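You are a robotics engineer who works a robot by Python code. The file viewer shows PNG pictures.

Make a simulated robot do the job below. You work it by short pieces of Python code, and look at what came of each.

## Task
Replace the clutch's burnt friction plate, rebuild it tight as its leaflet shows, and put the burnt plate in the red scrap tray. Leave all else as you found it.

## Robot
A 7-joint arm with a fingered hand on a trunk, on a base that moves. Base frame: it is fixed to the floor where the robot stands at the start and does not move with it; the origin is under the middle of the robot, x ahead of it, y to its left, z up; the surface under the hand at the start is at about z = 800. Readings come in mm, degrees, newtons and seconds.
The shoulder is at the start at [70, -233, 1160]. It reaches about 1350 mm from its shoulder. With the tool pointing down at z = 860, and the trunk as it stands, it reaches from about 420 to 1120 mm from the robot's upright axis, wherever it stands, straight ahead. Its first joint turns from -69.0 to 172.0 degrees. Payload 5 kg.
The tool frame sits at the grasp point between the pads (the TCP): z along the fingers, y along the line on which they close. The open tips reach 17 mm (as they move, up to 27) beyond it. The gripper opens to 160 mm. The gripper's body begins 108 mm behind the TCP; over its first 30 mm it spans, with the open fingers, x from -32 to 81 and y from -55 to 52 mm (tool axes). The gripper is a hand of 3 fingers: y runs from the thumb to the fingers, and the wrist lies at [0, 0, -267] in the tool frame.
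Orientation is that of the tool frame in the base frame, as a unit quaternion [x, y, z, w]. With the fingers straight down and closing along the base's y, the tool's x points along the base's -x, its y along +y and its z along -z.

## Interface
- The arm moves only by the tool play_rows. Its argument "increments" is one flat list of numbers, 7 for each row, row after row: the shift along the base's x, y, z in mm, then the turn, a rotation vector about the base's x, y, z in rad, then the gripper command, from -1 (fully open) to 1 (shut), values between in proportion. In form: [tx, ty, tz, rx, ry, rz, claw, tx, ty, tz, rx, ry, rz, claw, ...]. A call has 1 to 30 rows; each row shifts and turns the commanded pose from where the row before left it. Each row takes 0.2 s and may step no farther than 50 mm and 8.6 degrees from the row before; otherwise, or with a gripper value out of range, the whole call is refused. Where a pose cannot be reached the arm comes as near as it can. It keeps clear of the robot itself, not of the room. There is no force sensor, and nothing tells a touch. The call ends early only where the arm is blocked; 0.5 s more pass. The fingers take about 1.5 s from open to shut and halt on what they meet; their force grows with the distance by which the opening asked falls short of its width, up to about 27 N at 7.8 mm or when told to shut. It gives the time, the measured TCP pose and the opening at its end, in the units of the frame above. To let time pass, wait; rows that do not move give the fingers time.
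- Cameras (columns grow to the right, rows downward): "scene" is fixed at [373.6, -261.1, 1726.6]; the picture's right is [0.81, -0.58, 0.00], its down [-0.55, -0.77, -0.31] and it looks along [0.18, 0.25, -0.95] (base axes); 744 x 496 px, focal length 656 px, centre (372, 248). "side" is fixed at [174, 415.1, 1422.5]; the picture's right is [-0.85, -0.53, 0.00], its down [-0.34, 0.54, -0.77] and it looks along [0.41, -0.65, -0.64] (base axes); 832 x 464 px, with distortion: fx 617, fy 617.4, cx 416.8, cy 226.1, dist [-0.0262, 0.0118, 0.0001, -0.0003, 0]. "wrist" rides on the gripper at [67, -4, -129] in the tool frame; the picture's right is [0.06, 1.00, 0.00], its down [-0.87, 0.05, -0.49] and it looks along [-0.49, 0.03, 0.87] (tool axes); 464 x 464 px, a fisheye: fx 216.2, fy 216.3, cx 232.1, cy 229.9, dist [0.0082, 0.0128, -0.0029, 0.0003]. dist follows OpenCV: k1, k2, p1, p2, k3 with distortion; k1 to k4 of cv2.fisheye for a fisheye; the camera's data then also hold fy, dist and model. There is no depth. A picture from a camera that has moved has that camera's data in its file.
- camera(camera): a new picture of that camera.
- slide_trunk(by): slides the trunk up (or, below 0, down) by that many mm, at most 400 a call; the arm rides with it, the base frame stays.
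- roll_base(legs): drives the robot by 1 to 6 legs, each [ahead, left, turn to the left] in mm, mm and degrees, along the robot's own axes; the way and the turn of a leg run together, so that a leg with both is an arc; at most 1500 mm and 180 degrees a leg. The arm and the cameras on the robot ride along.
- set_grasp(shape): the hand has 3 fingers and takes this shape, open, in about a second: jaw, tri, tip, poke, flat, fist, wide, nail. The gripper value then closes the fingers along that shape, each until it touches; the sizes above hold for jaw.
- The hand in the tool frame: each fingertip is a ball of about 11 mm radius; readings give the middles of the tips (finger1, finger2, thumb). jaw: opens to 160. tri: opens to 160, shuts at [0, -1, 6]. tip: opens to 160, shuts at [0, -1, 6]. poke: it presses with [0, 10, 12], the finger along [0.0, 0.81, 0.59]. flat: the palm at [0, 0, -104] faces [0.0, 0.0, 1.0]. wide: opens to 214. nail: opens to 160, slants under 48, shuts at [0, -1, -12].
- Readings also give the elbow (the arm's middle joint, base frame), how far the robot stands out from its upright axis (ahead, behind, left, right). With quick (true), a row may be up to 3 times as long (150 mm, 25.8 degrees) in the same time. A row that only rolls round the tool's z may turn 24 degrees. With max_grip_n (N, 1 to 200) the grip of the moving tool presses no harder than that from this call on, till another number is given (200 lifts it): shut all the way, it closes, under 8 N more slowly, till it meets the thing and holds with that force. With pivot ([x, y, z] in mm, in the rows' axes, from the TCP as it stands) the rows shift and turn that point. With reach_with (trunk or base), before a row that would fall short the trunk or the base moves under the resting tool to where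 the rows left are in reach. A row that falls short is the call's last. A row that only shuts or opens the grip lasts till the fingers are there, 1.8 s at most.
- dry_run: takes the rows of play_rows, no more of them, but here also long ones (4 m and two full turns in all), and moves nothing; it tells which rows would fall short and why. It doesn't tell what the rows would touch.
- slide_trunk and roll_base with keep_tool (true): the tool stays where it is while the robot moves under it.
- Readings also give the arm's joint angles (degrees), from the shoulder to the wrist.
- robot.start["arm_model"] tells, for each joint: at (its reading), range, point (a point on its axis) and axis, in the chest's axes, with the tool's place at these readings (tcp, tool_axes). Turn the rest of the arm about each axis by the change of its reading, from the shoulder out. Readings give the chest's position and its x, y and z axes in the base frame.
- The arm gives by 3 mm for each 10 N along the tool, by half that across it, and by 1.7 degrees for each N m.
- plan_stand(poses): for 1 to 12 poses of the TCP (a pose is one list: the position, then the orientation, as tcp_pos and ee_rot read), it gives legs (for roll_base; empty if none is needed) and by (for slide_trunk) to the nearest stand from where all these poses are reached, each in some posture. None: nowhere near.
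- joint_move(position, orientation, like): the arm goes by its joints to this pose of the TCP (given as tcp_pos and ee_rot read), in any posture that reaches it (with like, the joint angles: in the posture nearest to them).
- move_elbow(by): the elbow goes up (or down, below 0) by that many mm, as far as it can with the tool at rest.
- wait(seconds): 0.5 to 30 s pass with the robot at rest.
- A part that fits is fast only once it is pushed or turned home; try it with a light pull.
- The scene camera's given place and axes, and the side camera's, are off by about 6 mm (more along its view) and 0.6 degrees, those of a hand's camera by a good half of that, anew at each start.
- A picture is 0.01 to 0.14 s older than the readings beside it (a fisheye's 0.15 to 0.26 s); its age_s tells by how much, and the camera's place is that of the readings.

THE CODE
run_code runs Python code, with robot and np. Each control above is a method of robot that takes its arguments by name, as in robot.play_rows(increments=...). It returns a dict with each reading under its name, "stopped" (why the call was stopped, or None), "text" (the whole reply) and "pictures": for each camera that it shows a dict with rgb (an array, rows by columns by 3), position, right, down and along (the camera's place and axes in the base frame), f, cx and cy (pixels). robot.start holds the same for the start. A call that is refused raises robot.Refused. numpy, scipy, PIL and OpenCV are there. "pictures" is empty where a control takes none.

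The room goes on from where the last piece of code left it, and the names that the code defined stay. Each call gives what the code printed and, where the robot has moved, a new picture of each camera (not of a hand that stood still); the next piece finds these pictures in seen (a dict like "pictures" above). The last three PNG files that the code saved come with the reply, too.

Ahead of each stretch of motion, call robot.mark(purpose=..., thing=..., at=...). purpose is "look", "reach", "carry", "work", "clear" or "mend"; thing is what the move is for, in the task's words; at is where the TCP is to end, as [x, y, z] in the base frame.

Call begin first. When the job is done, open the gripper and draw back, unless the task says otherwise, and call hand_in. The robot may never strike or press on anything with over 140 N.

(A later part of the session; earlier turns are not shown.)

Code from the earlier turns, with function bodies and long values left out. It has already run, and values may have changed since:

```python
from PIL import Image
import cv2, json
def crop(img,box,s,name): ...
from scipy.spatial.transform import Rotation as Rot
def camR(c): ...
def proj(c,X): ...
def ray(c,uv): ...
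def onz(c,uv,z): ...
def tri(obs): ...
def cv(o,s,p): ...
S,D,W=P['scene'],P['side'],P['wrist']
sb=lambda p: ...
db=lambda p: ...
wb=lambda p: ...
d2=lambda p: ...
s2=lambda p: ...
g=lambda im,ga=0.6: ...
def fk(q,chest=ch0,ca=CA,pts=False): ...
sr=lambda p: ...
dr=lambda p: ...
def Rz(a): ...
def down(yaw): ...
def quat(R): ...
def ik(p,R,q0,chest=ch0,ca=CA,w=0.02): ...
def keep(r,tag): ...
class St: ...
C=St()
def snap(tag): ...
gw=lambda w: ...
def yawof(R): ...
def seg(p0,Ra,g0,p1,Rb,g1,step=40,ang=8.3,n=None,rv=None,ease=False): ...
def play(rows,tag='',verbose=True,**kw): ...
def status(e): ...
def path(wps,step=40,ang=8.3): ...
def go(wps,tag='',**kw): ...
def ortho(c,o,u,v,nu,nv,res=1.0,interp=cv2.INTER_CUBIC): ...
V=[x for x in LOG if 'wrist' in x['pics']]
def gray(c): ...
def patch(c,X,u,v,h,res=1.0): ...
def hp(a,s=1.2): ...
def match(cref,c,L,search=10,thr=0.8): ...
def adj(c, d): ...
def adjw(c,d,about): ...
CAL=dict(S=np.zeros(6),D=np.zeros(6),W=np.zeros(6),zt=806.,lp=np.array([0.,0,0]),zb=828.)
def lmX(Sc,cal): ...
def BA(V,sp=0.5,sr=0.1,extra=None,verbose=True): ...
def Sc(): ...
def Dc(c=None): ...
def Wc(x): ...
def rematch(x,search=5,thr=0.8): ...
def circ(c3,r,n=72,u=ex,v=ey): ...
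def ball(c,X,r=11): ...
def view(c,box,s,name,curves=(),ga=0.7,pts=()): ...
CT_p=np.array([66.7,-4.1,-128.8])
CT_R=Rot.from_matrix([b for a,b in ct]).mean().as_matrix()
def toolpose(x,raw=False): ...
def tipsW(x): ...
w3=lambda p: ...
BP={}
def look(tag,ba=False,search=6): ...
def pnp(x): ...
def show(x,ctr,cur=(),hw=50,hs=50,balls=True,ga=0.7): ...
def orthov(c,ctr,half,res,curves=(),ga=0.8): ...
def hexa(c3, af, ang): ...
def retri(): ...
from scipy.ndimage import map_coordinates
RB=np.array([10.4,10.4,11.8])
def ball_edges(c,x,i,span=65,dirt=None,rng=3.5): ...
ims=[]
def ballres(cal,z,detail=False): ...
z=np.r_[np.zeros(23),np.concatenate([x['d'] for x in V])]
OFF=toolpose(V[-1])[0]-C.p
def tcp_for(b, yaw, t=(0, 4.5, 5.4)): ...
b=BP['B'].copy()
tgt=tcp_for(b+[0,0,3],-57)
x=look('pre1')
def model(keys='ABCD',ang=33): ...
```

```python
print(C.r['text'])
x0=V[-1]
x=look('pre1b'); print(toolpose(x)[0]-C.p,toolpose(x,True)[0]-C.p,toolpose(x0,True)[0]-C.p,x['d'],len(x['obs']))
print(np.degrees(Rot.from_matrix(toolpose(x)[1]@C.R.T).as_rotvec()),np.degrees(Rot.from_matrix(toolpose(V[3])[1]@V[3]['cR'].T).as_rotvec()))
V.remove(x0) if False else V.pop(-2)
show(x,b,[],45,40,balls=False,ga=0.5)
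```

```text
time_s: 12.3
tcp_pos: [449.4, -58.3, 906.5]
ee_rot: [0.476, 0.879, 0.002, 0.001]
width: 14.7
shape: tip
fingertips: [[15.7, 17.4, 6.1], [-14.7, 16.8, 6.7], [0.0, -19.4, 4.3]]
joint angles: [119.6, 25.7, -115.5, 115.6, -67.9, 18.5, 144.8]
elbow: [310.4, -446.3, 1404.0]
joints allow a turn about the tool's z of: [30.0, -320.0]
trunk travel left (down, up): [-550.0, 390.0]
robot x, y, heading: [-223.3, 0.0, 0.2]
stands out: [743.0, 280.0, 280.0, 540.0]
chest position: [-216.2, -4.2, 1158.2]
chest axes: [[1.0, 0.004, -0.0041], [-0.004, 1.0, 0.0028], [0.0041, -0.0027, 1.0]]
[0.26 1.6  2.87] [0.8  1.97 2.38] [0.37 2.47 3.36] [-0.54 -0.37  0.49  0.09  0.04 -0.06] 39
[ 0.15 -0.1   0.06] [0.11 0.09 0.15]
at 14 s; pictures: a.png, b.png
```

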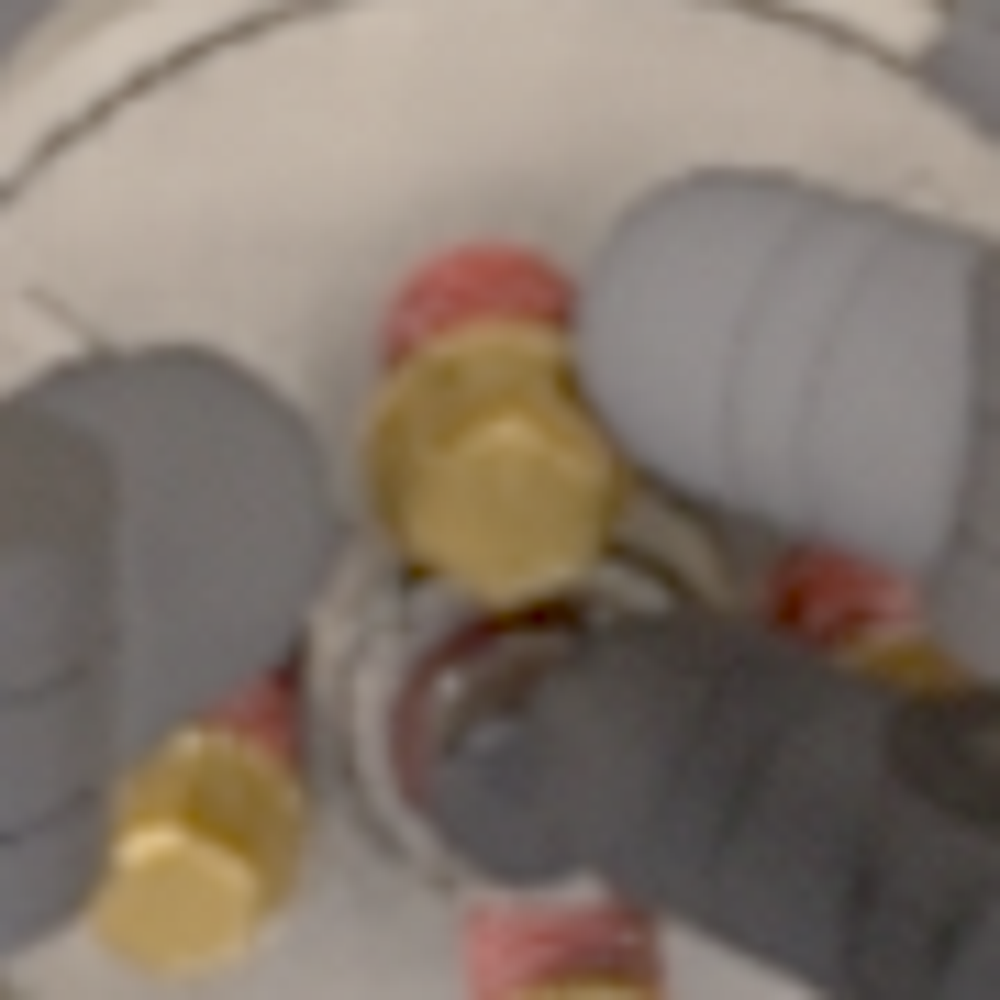

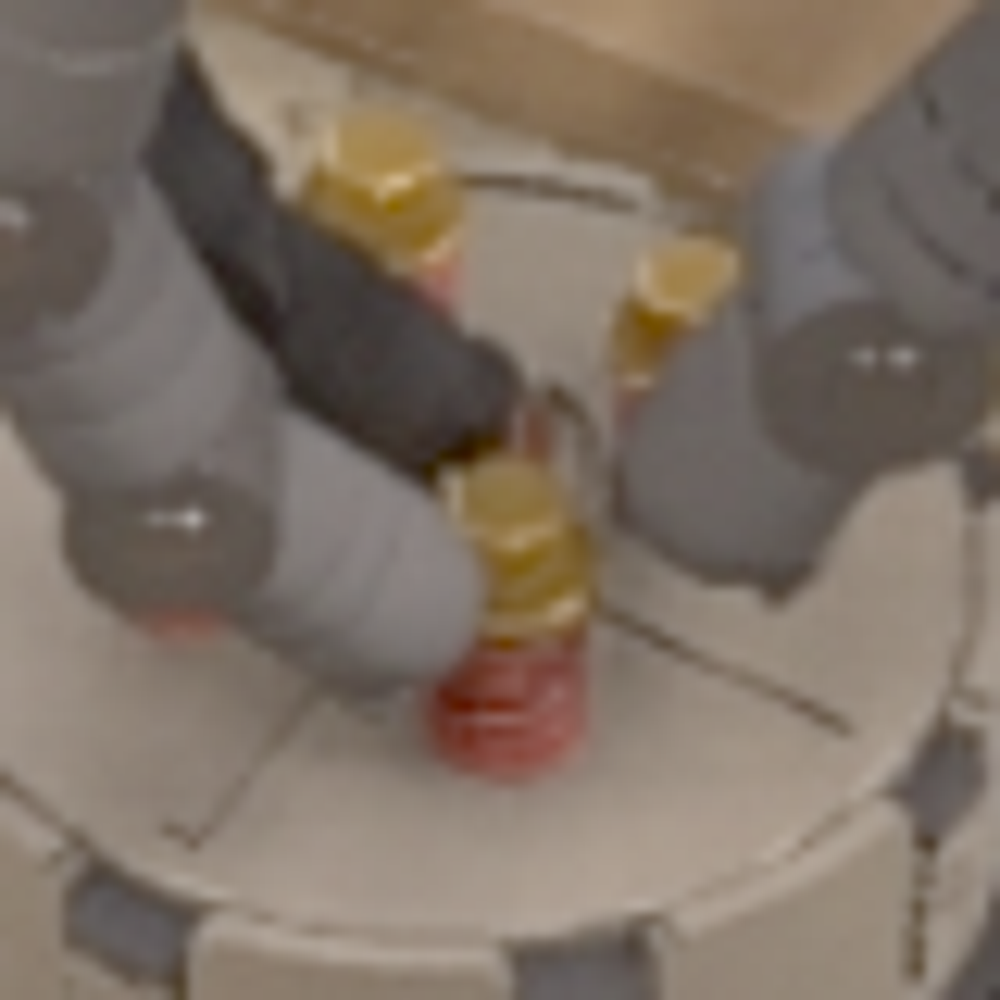

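```python
OFF=np.array([0.2,1.9,2.3])
robot.mark(purpose='work',thing='clutch bolt',at=list(map(float,C.p+OFF)))
e=play([[0,0,-1,0,0,0,gw(8)],[0,0,0,0,0,0,1]],'shut1')
x=look('shut1'); print(toolpose(x)[0]-C.p)
show(x,b,model(),45,40,ga=0.55)
```

```text
shut1 t 14.8 pos [446.3 -59.5 906.1] err [-2.29  0.86  3.94] rerr [0.16 0.3  0.03] yaw -57.0 w 5.2 
   tips [[15.7, 4.2, 1.4], [-15.2, 5.3, 2.7], [0.4, -5.8, 0.8]] q [ 120.2   25.4 -116.3  115.6  -67.2   19.1  144.8]
[-1.09  1.1   4.43]
at 15 s; pictures: scene, wrist, side, a.png, b.png
```

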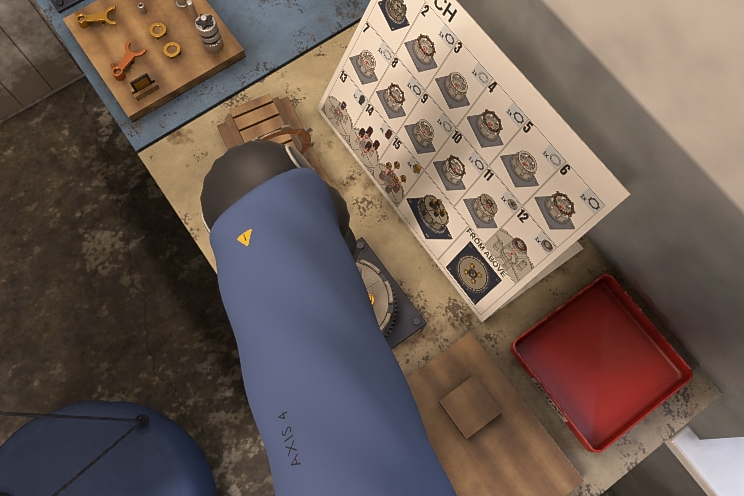

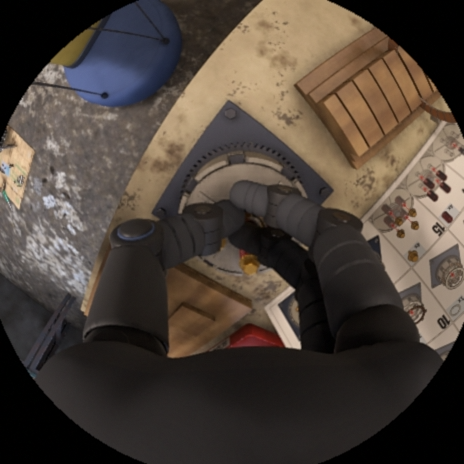

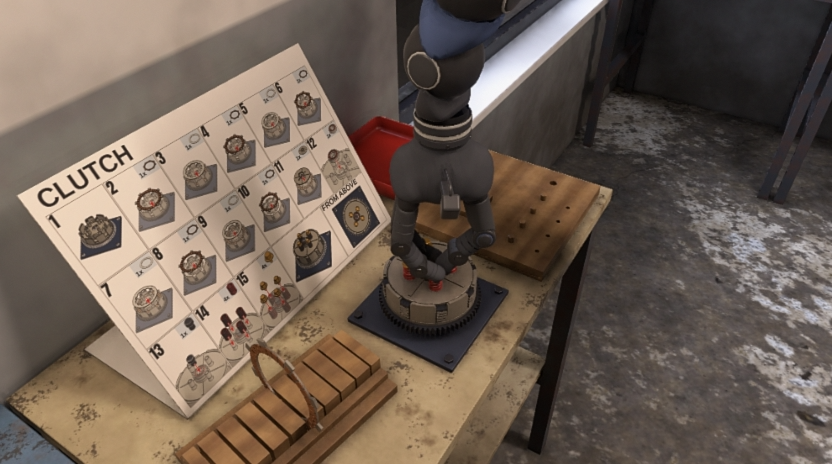

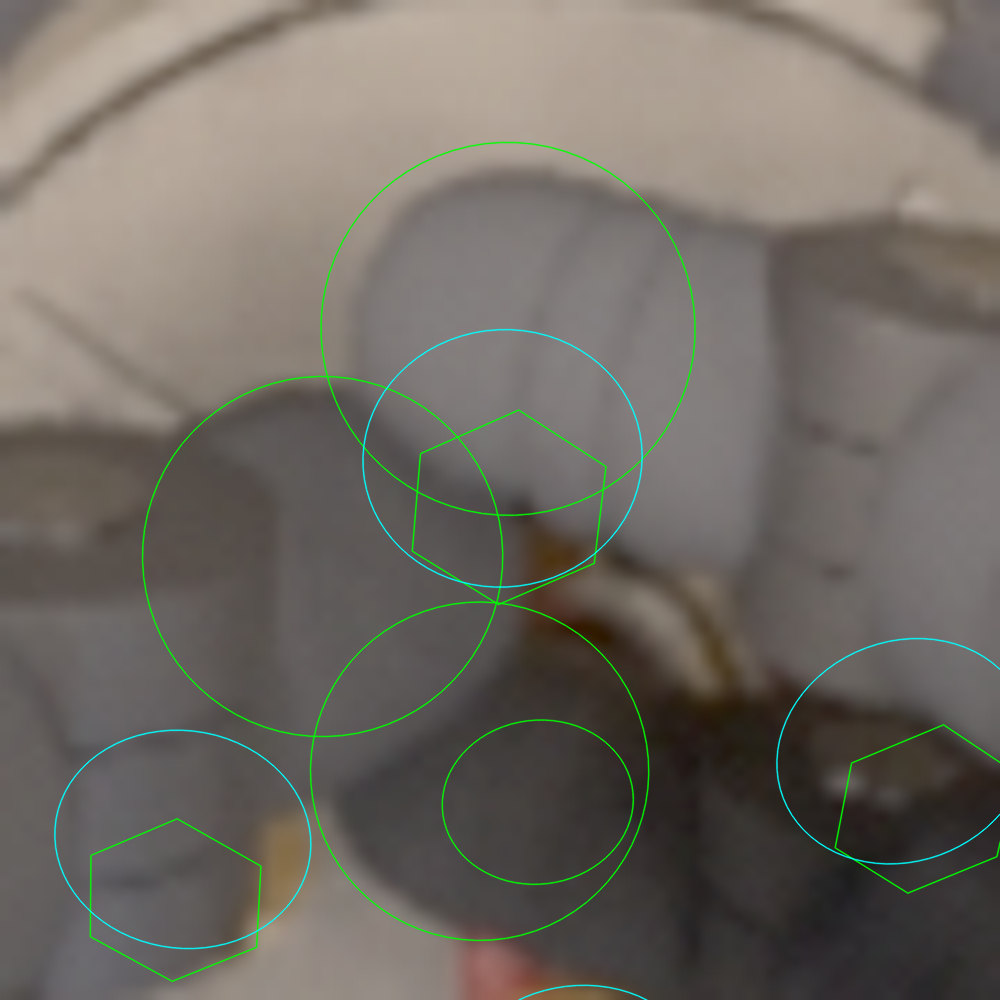

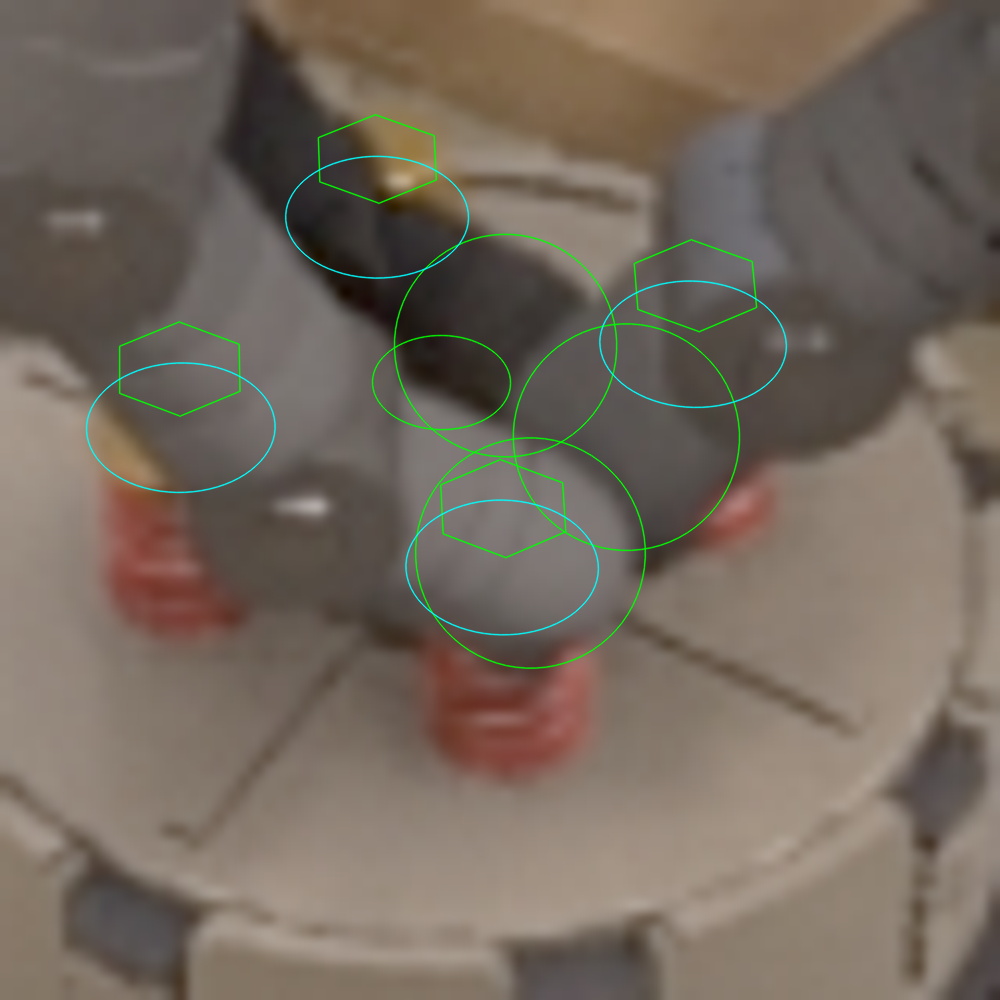

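```python
V.pop()
robot.mark(purpose='mend',thing='clutch bolt',at=list(map(float,C.p+OFF+[0,0,32])))
e=go([dict(p=C.p+[0,0,10],w=10),dict(p=C.p+[0,0,32],w=40)],'up',verbose=False)
r=robot.set_grasp(shape='jaw'); C.g=-1
T2=np.array([-8.,0,6]); T1=np.array([8.,0,6])
tgt=tcp_for(b+[0,0,16],-82,T2)
robot.mark(purpose='reach',thing='clutch bolt',at=list(map(float,tgt+OFF)))
rows=path([dict(p=[tgt[0],tgt[1],C.p[2]],R=down(-82),w=14,n=6),dict(p=tgt,n=6)])
for r_ in rows: r_[6]=gw(14)
e=play(rows,'pre2')
x=look('pre2'); print(toolpose(x)[0]-C.p)
show(x,b,model(),45,40,ga=0.55)
```

```text
pre2 t 19.5 pos [448.5 -47.6 918.3] err [-2.66  2.13  2.2 ] rerr [-0.01  0.16  0.03] yaw -82.0 w 15.7 
   tips [[14.7, 12.7, 4.8], [-15.7, 13.1, 4.2], [-0.3, -16.8, 2.5]] q [ 119.3   25.1 -113.5  114.7  -69.6   19.6  169.9]
[-0.51  1.91  2.26]
at 19 s; pictures: scene, wrist, side, a.png, b.png
```

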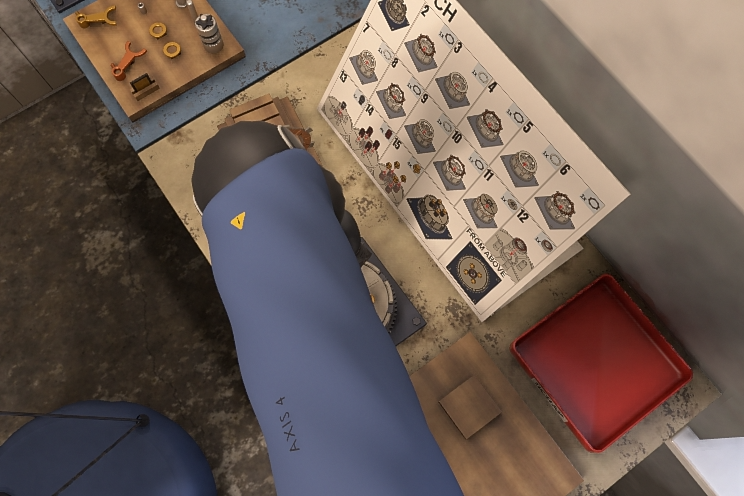

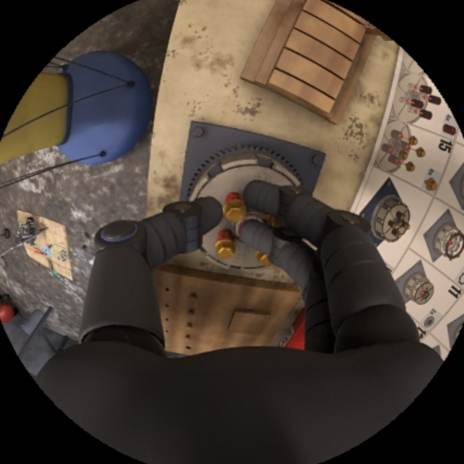

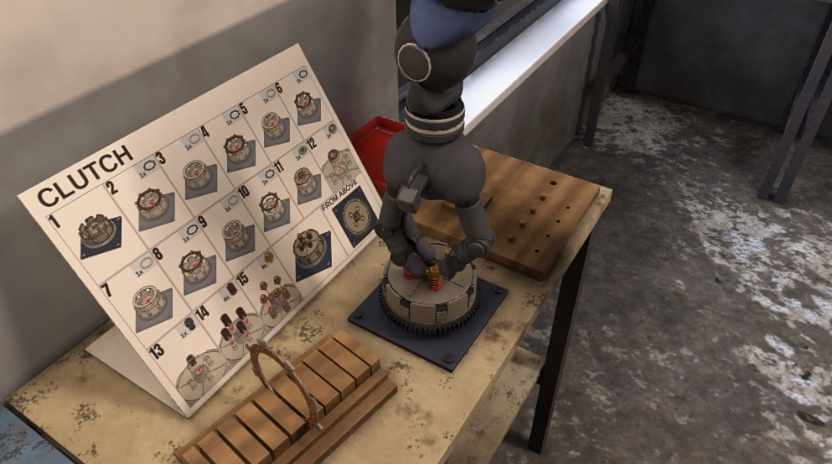

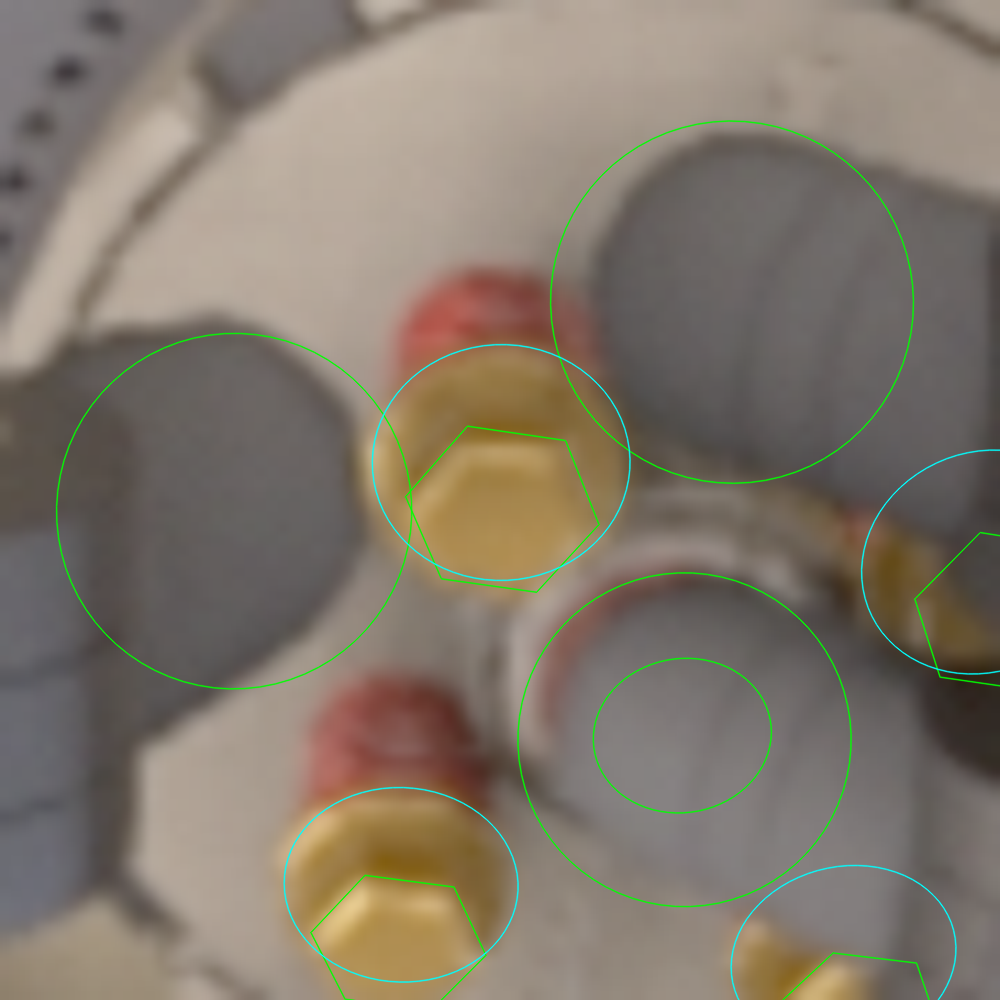

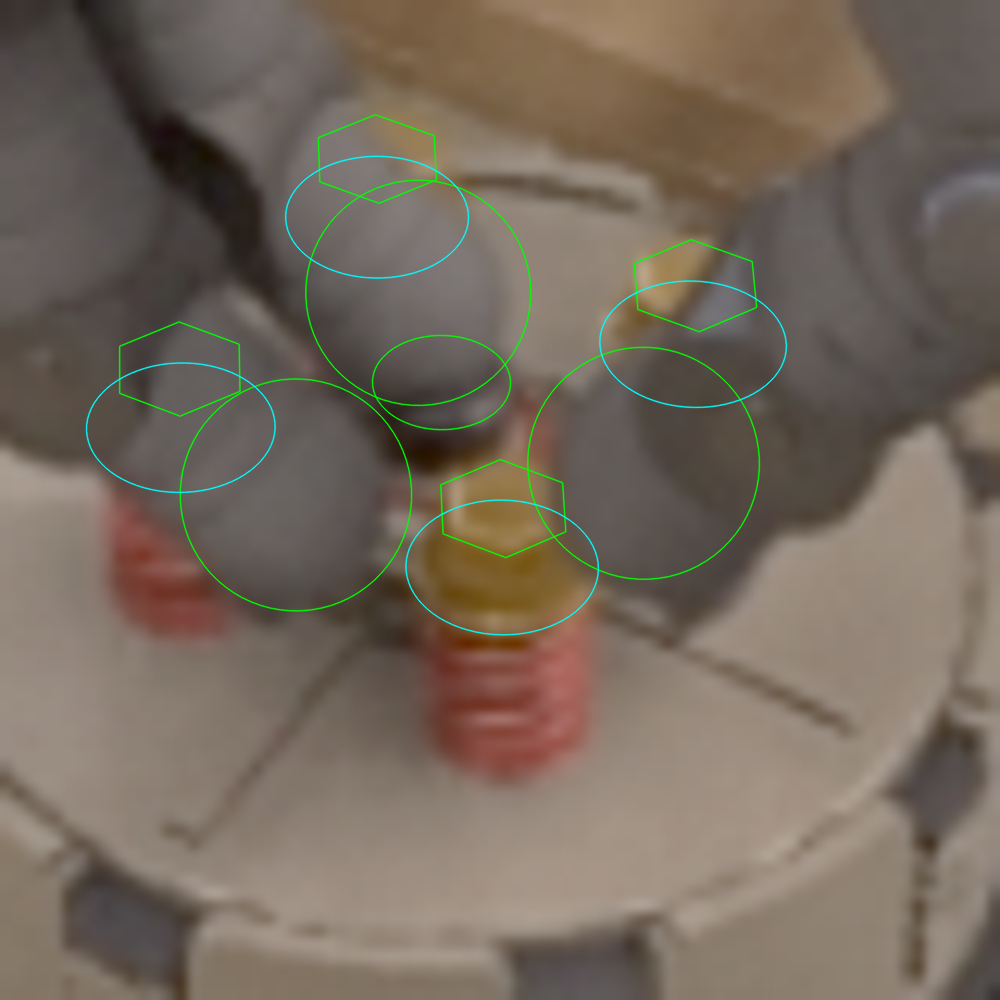

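```python
def d_cyl(Pt,c,r,zt,zb=-1e3):
    dr=np.hypot(Pt[:,0]-c[0],Pt[:,1]-c[1])-r; dz=np.maximum(Pt[:,2]-zt,zb-Pt[:,2])
    return np.hypot(np.maximum(dr,0),np.maximum(dz,0))+np.minimum(np.maximum(dr,dz),0)
def handcaps(tips):
    # points, radii in the tool frame
    out=[]; t=np.linspace(0,27.5,12)[:,None]
    for i,T in enumerate(tips):
        sl=np.radians(47 if i<2 else 30); sg=1 if i<2 else -1
        a=np.array([0,sg*np.sin(sl),-np.cos(sl)]); o=np.array([0,sg*np.cos(sl),np.sin(sl)])
        out.append((np.array(T)+t*a,10.5 if i<2 else 12))
        out.append((np.array(T)-a*9.8+o*8.5+np.array([[-3.5,0,0],[0,0,0],[3.5,0,0]]),1))
    return out
def clear(tips,T,bw,yaw,obst):
    R=down(yaw); res={}
    for j,(Pt,r_) in enumerate(handcaps(tips)):
        Wp=bw+(Pt-T)@R.T
        for n,(c_,rr,zt) in obst.items():
            d=d_cyl(Wp,c_,rr,zt).min()-r_; 
            res[('f1','n1','f2','n2','th','nt')[j]+':'+n]=d
    k=min(res,key=res.get); return k,round(res[k],1)
obst={'P':(BP['P'],7,888.5)}
for k in 'AD': obst[k+'h']=(BP[k],6.6,896.4); obst[k+'f']=(BP[k],9.5,888.6)
tips2=[(15,5,2),(-15,14.6,6),(0,-16.7,4.6)]
for h in (-0.5,1,2.5):
    print(h,[(y,)+clear(tips2,T2,b+[0,0,h],y,obst) for y in range(-100,70,10)])
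```

```text
-0.5 [(-100, 'f2:P', np.float64(-1.8)), (-90, 'f2:P', np.float64(-0.8)), (-80, 'f2:Ah', np.float64(-0.0)), (-70, 'f2:Ah', np.float64(-0.2)), (-60, 'f2:Ah', np.float64(0.8)), (-50, 'f2:Ah', np.float64(3.1)), (-40, 'f2:Af', np.float64(5.6)), (-30, 'f2:Af', np.float64(7.5)), (-20, 'th:Dh', np.float64(8.8)), (-10, 'th:Dh', np.float64(5.5)), (0, 'th:Dh', np.float64(2.7)), (10, 'th:Dh', np.float64(0.8)), (20, 'th:Dh', np.float64(-0.1)), (30, 'th:Dh', np.float64(0.2)), (40, 'th:P', np.float64(-0.6)), (50, 'th:P', np.float64(-2.1)), (60, 'th:P', np.float64(-2.9))]
1 [(-100, 'f2:P', np.float64(-0.5)), (-90, 'f2:P', np.float64(0.4)), (-80, 'f2:Ah', np.float64(1.1)), (-70, 'f2:Ah', np.float64(0.8)), (-60, 'f2:Ah', np.float64(1.7)), (-50, 'f2:Ah', np.float64(3.6)), (-40, 'f2:Ah', np.float64(6.2)), (-30, 'f2:Af', np.float64(8.2)), (-20, 'th:Dh', np.float64(9.2)), (-10, 'th:Dh', np.float64(6.1)), (0, 'th:Dh', np.float64(3.4)), (10, 'th:Dh', np.float64(1.5)), (20, 'th:Dh', np.float64(0.6)), (30, 'th:Dh', np.float64(0.9)), (40, 'th:P', np.float64(0.6)), (50, 'th:P', np.float64(-0.8)), (60, 'th:P', np.float64(-1.4))]
2.5 [(-100, 'f2:P', np.float64(0.9)), (-90, 'f2:P', np.float64(1.6)), (-80, 'f2:Ah', np.float64(2.2)), (-70, 'f2:Ah', np.float64(1.9)), (-60, 'f2:Ah', np.float64(2.6)), (-50, 'f2:Ah', np.float64(4.3)), (-40, 'f2:Ah', np.float64(6.6)), (-30, 'f2:Af', np.float64(8.9)), (-20, 'th:Dh', np.float64(9.8)), (-10, 'th:Dh', np.float64(6.7)), (0, 'th:Dh', np.float64(4.1)), (10, 'th:Dh', np.float64(2.3)), (20, 'th:Dh', np.float64(1.4)), (30, 'th:Dh', np.float64(1.5)), (40, 'th:P', np.float64(1.9)), (50, 'nt:P', np.float64(-0.0)), (60, 'nt:P', np.float64(-1.1))]
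at 19 s; pictures: none, as the robot has not moved
```

```python
V.pop()
x=look('pre2b'); OFF=toolpose(x)[0]-C.p; print(OFF)
tgt=tcp_for(b+[0,0,-0.5],-82,T2)
robot.mark(purpose='reach',thing='clutch bolt',at=list(map(float,tgt+OFF)))
e=go([dict(p=tgt+[0,0,5]),dict(p=tgt,n=2)],'pre3')
x=look('pre3'); print(toolpose(x)[0]-C.p, toolpose(x)[1].T@(b-toolpose(x)[0]))
show(x,b,model(),45,40,ga=0.55)
```

```text
[-0.51  1.9   2.26]
pre3 t 20.6 pos [450.2 -48.5 902.6] err [-1.67  1.24  2.96] rerr [ 0.09 -0.08 -0.13] yaw -82.1 w 14.1 
   tips [[15.1, 16.9, 6.3], [-15.1, 14.5, 4.6], [0.2, -18.9, 5.1]] q [ 118.1   25.  -113.8  114.8  -69.3   17.9  170.1]
[-0.68  1.56  3.6 ] [-7.7   0.21  6.82]
at 21 s; pictures: scene, wrist, side, a.png, b.png
```

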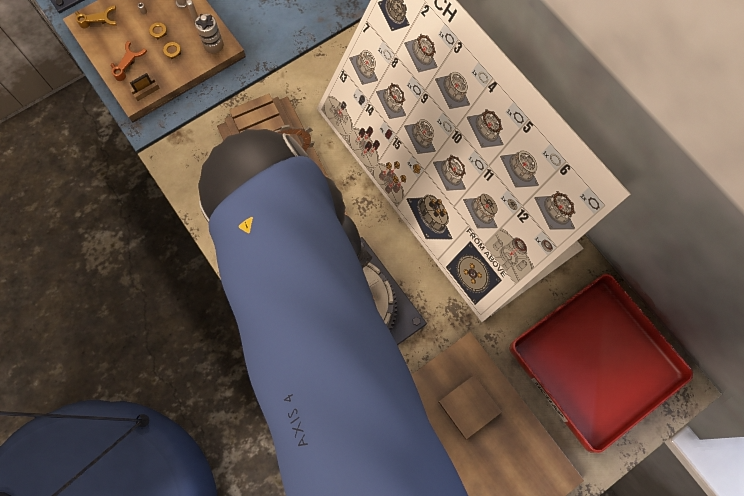

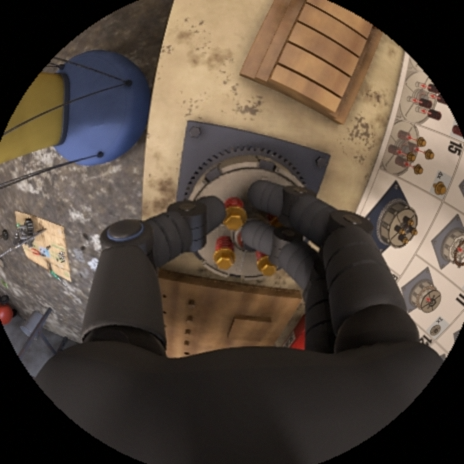

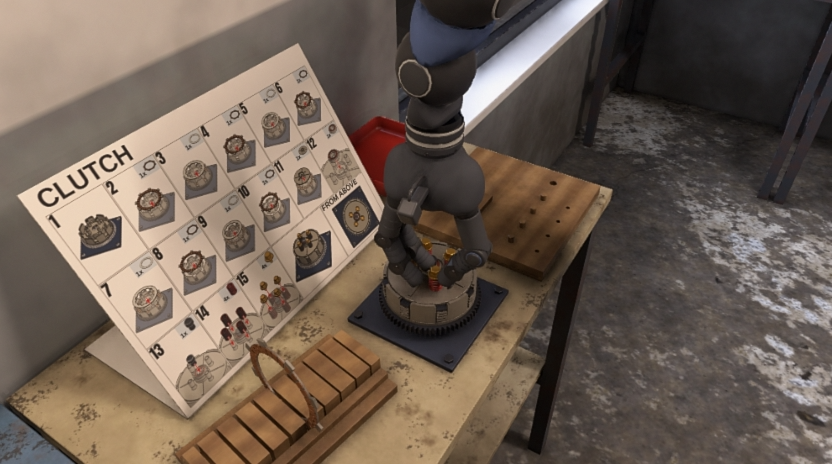

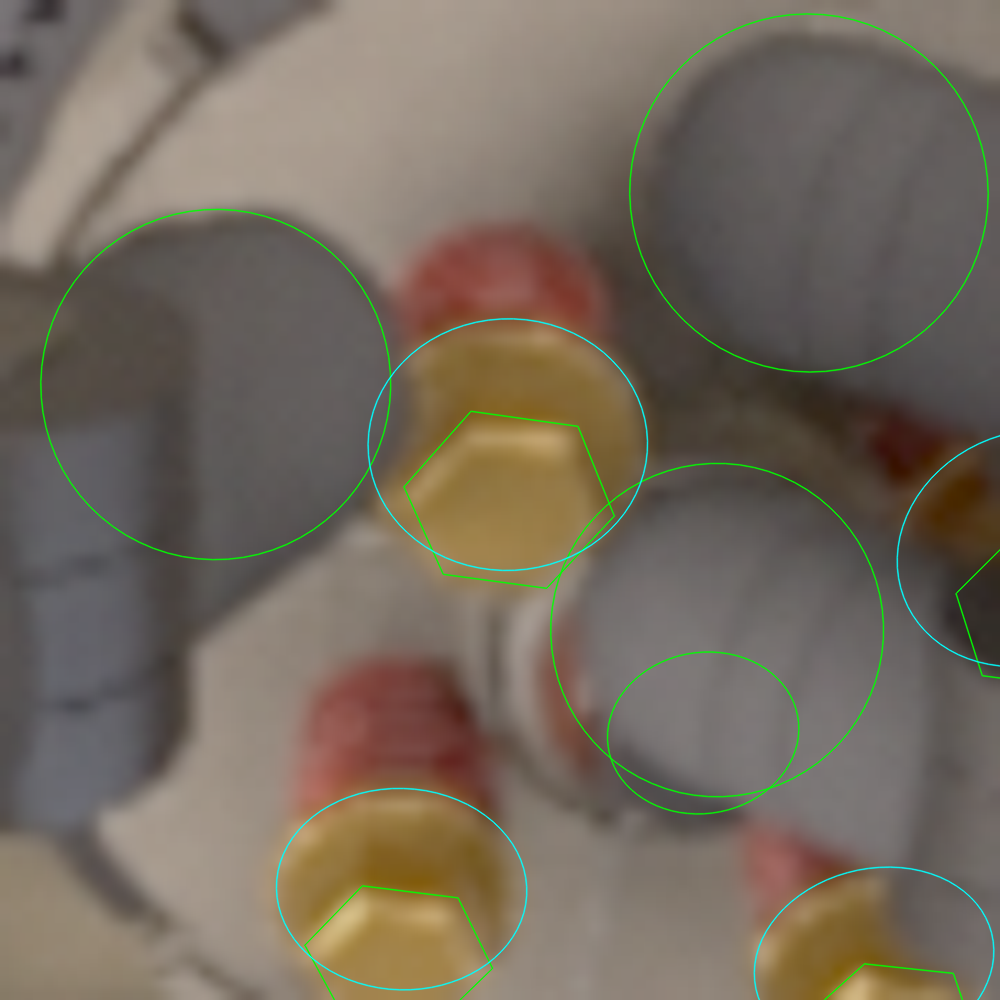

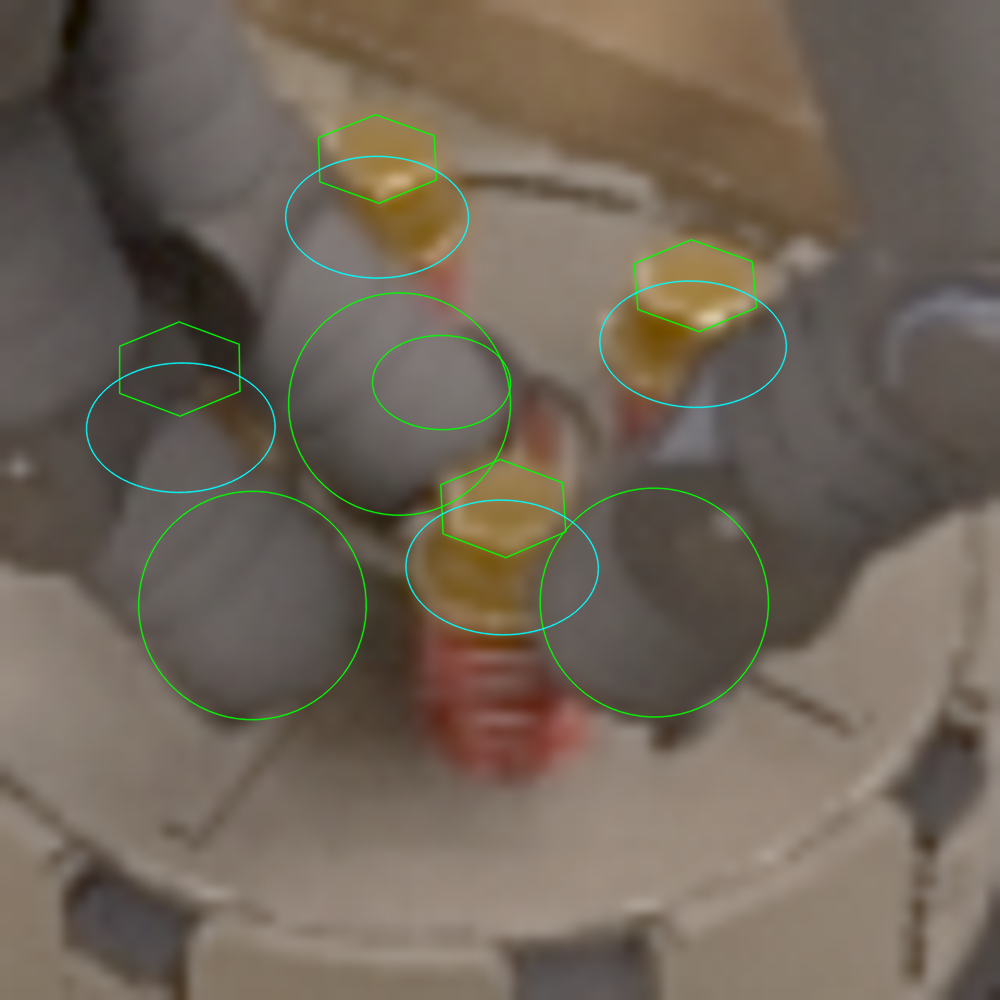

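```python
def orbit(axis_true,dyaw,dz=0,n=None,ang=8.3,g=None,p=None,R=None,g0=None):
    # rows that turn the hand about the upright line through axis_true
    p=C.p.copy() if p is None else p
    a=np.array([axis_true[0]-OFF[0],axis_true[1]-OFF[1],0.])
    k=n or max(1,int(np.ceil(abs(dyaw)/ang-1e-6))); rows=[]; g0=C.g if g0 is None else g0
    for i in range(k):
        p1=a+Rz(dyaw/k)@(p-a)+[0,0,dz/k]
        rows.append(list(p1-p)+[0,0,np.radians(dyaw/k),g0 if g is None else g]); p=p1
    return rows
def endp(rows,p=None): return (C.p if p is None else p)+np.sum([r_[:3] for r_ in rows],0)
robot.mark(purpose='reach',thing='clutch bolt',at=list(map(float,tcp_for(b+[0,0,-0.5],-45,T2)+OFF)))
rows=[[0,0,4,0,0,0,C.g]]; rows+=orbit(b,37,0,p=endp(rows)); rows+=[[0,0,-2.3,0,0,0,C.g]]*2
e=play(rows,'pre4')
x=look('pre4'); print(toolpose(x)[0]-C.p, toolpose(x)[1].T@(b-toolpose(x)[0]))
robot.mark(purpose='work',thing='clutch bolt',at=list(map(float,C.p+OFF)))
e=play([[0,0,0,0,0,0,1]],'shut2',max_grip_n=18)
x=look('shut2'); print(toolpose(x)[0]-C.p, toolpose(x)[1].T@(b-toolpose(x)[0]))
show(x,b,model(),45,40,ga=0.55)
```

```text
pre4 t 22.6 pos [447.1 -49.4 900.5] err [-0.23  2.6   1.46] rerr [-0.02  0.26  0.08] yaw -44.9 w 14.7 
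   tips [[15.1, 16.9, 6.3], [-15.7, 17.8, 6.3], [0.2, -18.9, 5.1]] q [ 119.8   24.5 -116.4  115.5  -66.7   18.8  133.7]
[-0.15  1.76  1.79] [-7.66 -0.16  4.4 ]
shut2 t 23.5 pos [447.  -49.4 900.6] err [-0.33  2.6   1.56] rerr [-0.02  0.26  0.08] yaw -44.9 w 7.4 
   tips [[15.1, 9.3, 6.3], [-15.1, 16.2, 6.8], [-0.9, -18.5, 4.9]] q [ 119.8   24.5 -116.4  115.5  -66.8   18.8  133.7]
[-0.51  1.34  1.68] [-7.61  0.4   4.29]
at 24 s; pictures: scene, wrist, side, a.png, b.png
```

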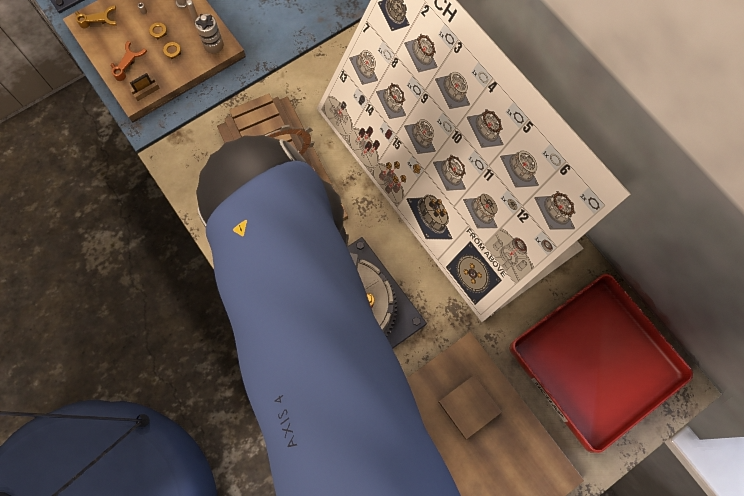

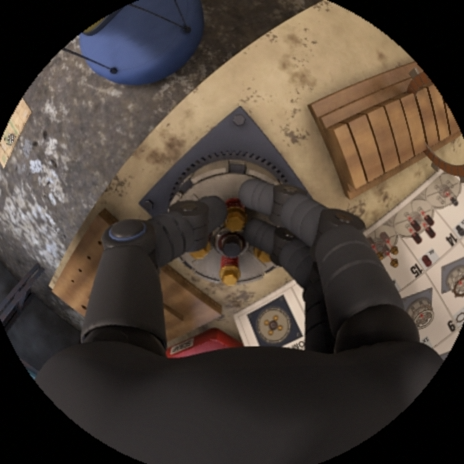

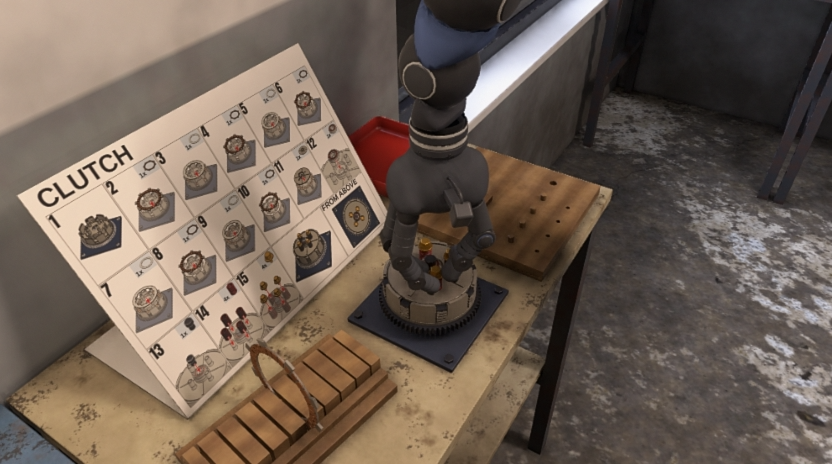

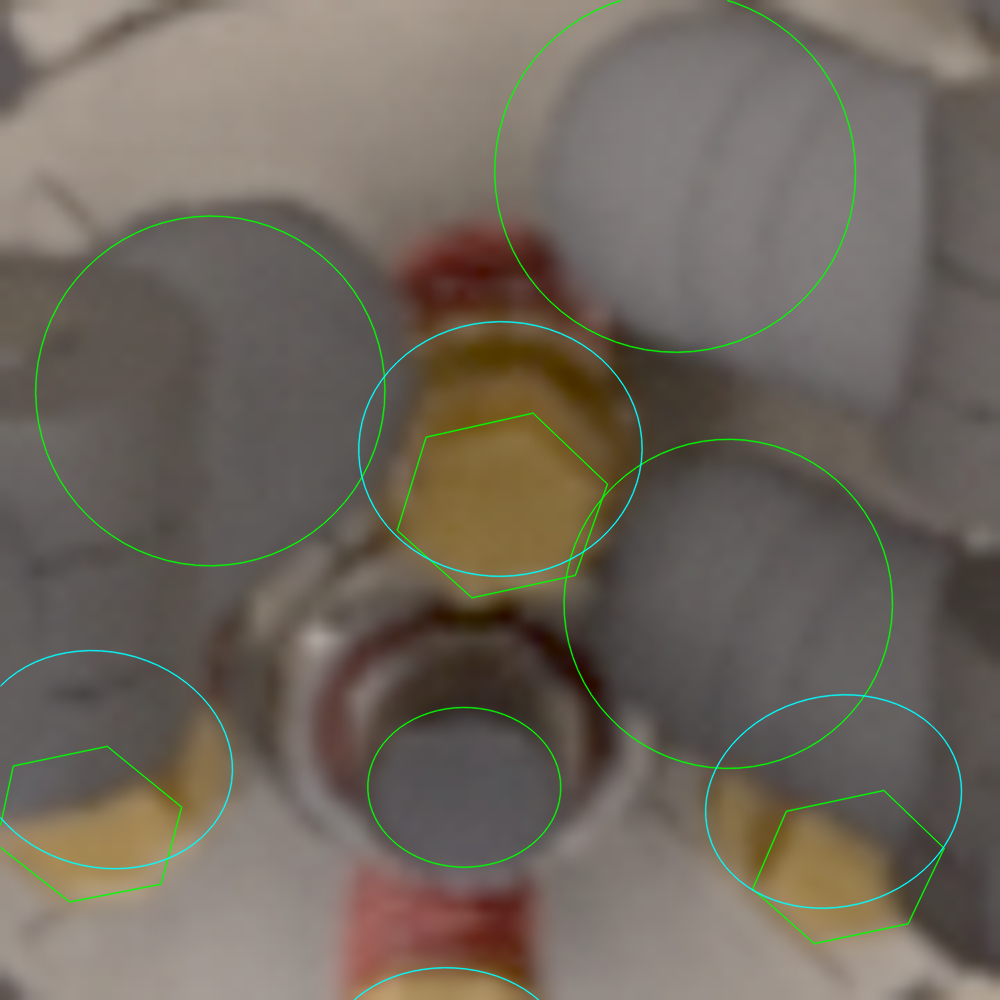

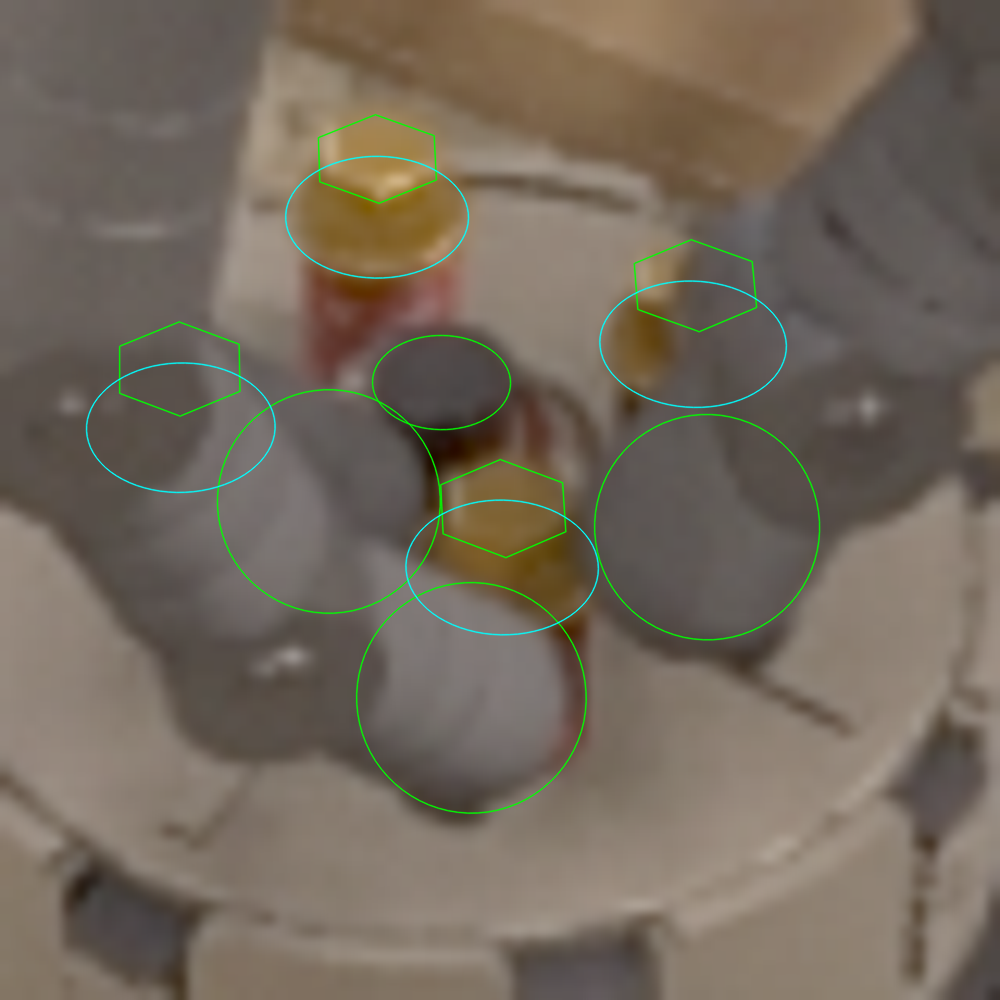

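```python
OFF=np.array([-0.2,1.8,1.9])
e=play([[0,0,0.5,0,0,0,1]]+orbit(b,55,0.3,g=1),'turn1')
x=look('turn1'); print(toolpose(x)[0]-C.p, toolpose(x)[1].T@(b-toolpose(x)[0]))
show(x,b,model(),45,40,ga=0.55)
Image.fromarray(orthov(Wc(x),b,20,0.05,[hexa(b,12,33)],0.6)).save('c.png')
```

```text
turn1 t 25.6 pos [443.8 -56.8 901.6] err [-1.26  1.95  1.76] rerr [ 0.35 -0.08 -0.24] yaw 9.8 w 6.8 
   tips [[15.1, 6.8, 5.5], [-15.3, 13.5, 6.2], [-0.1, -13.9, 3.2]] q [ 123.3   23.9 -120.8  116.6  -62.2   19.7   79.7]
[0.44 1.04 2.25] [-7.18  0.84  5.71]
at 26 s; pictures: scene, wrist, side, a.png, b.png, c.png
```

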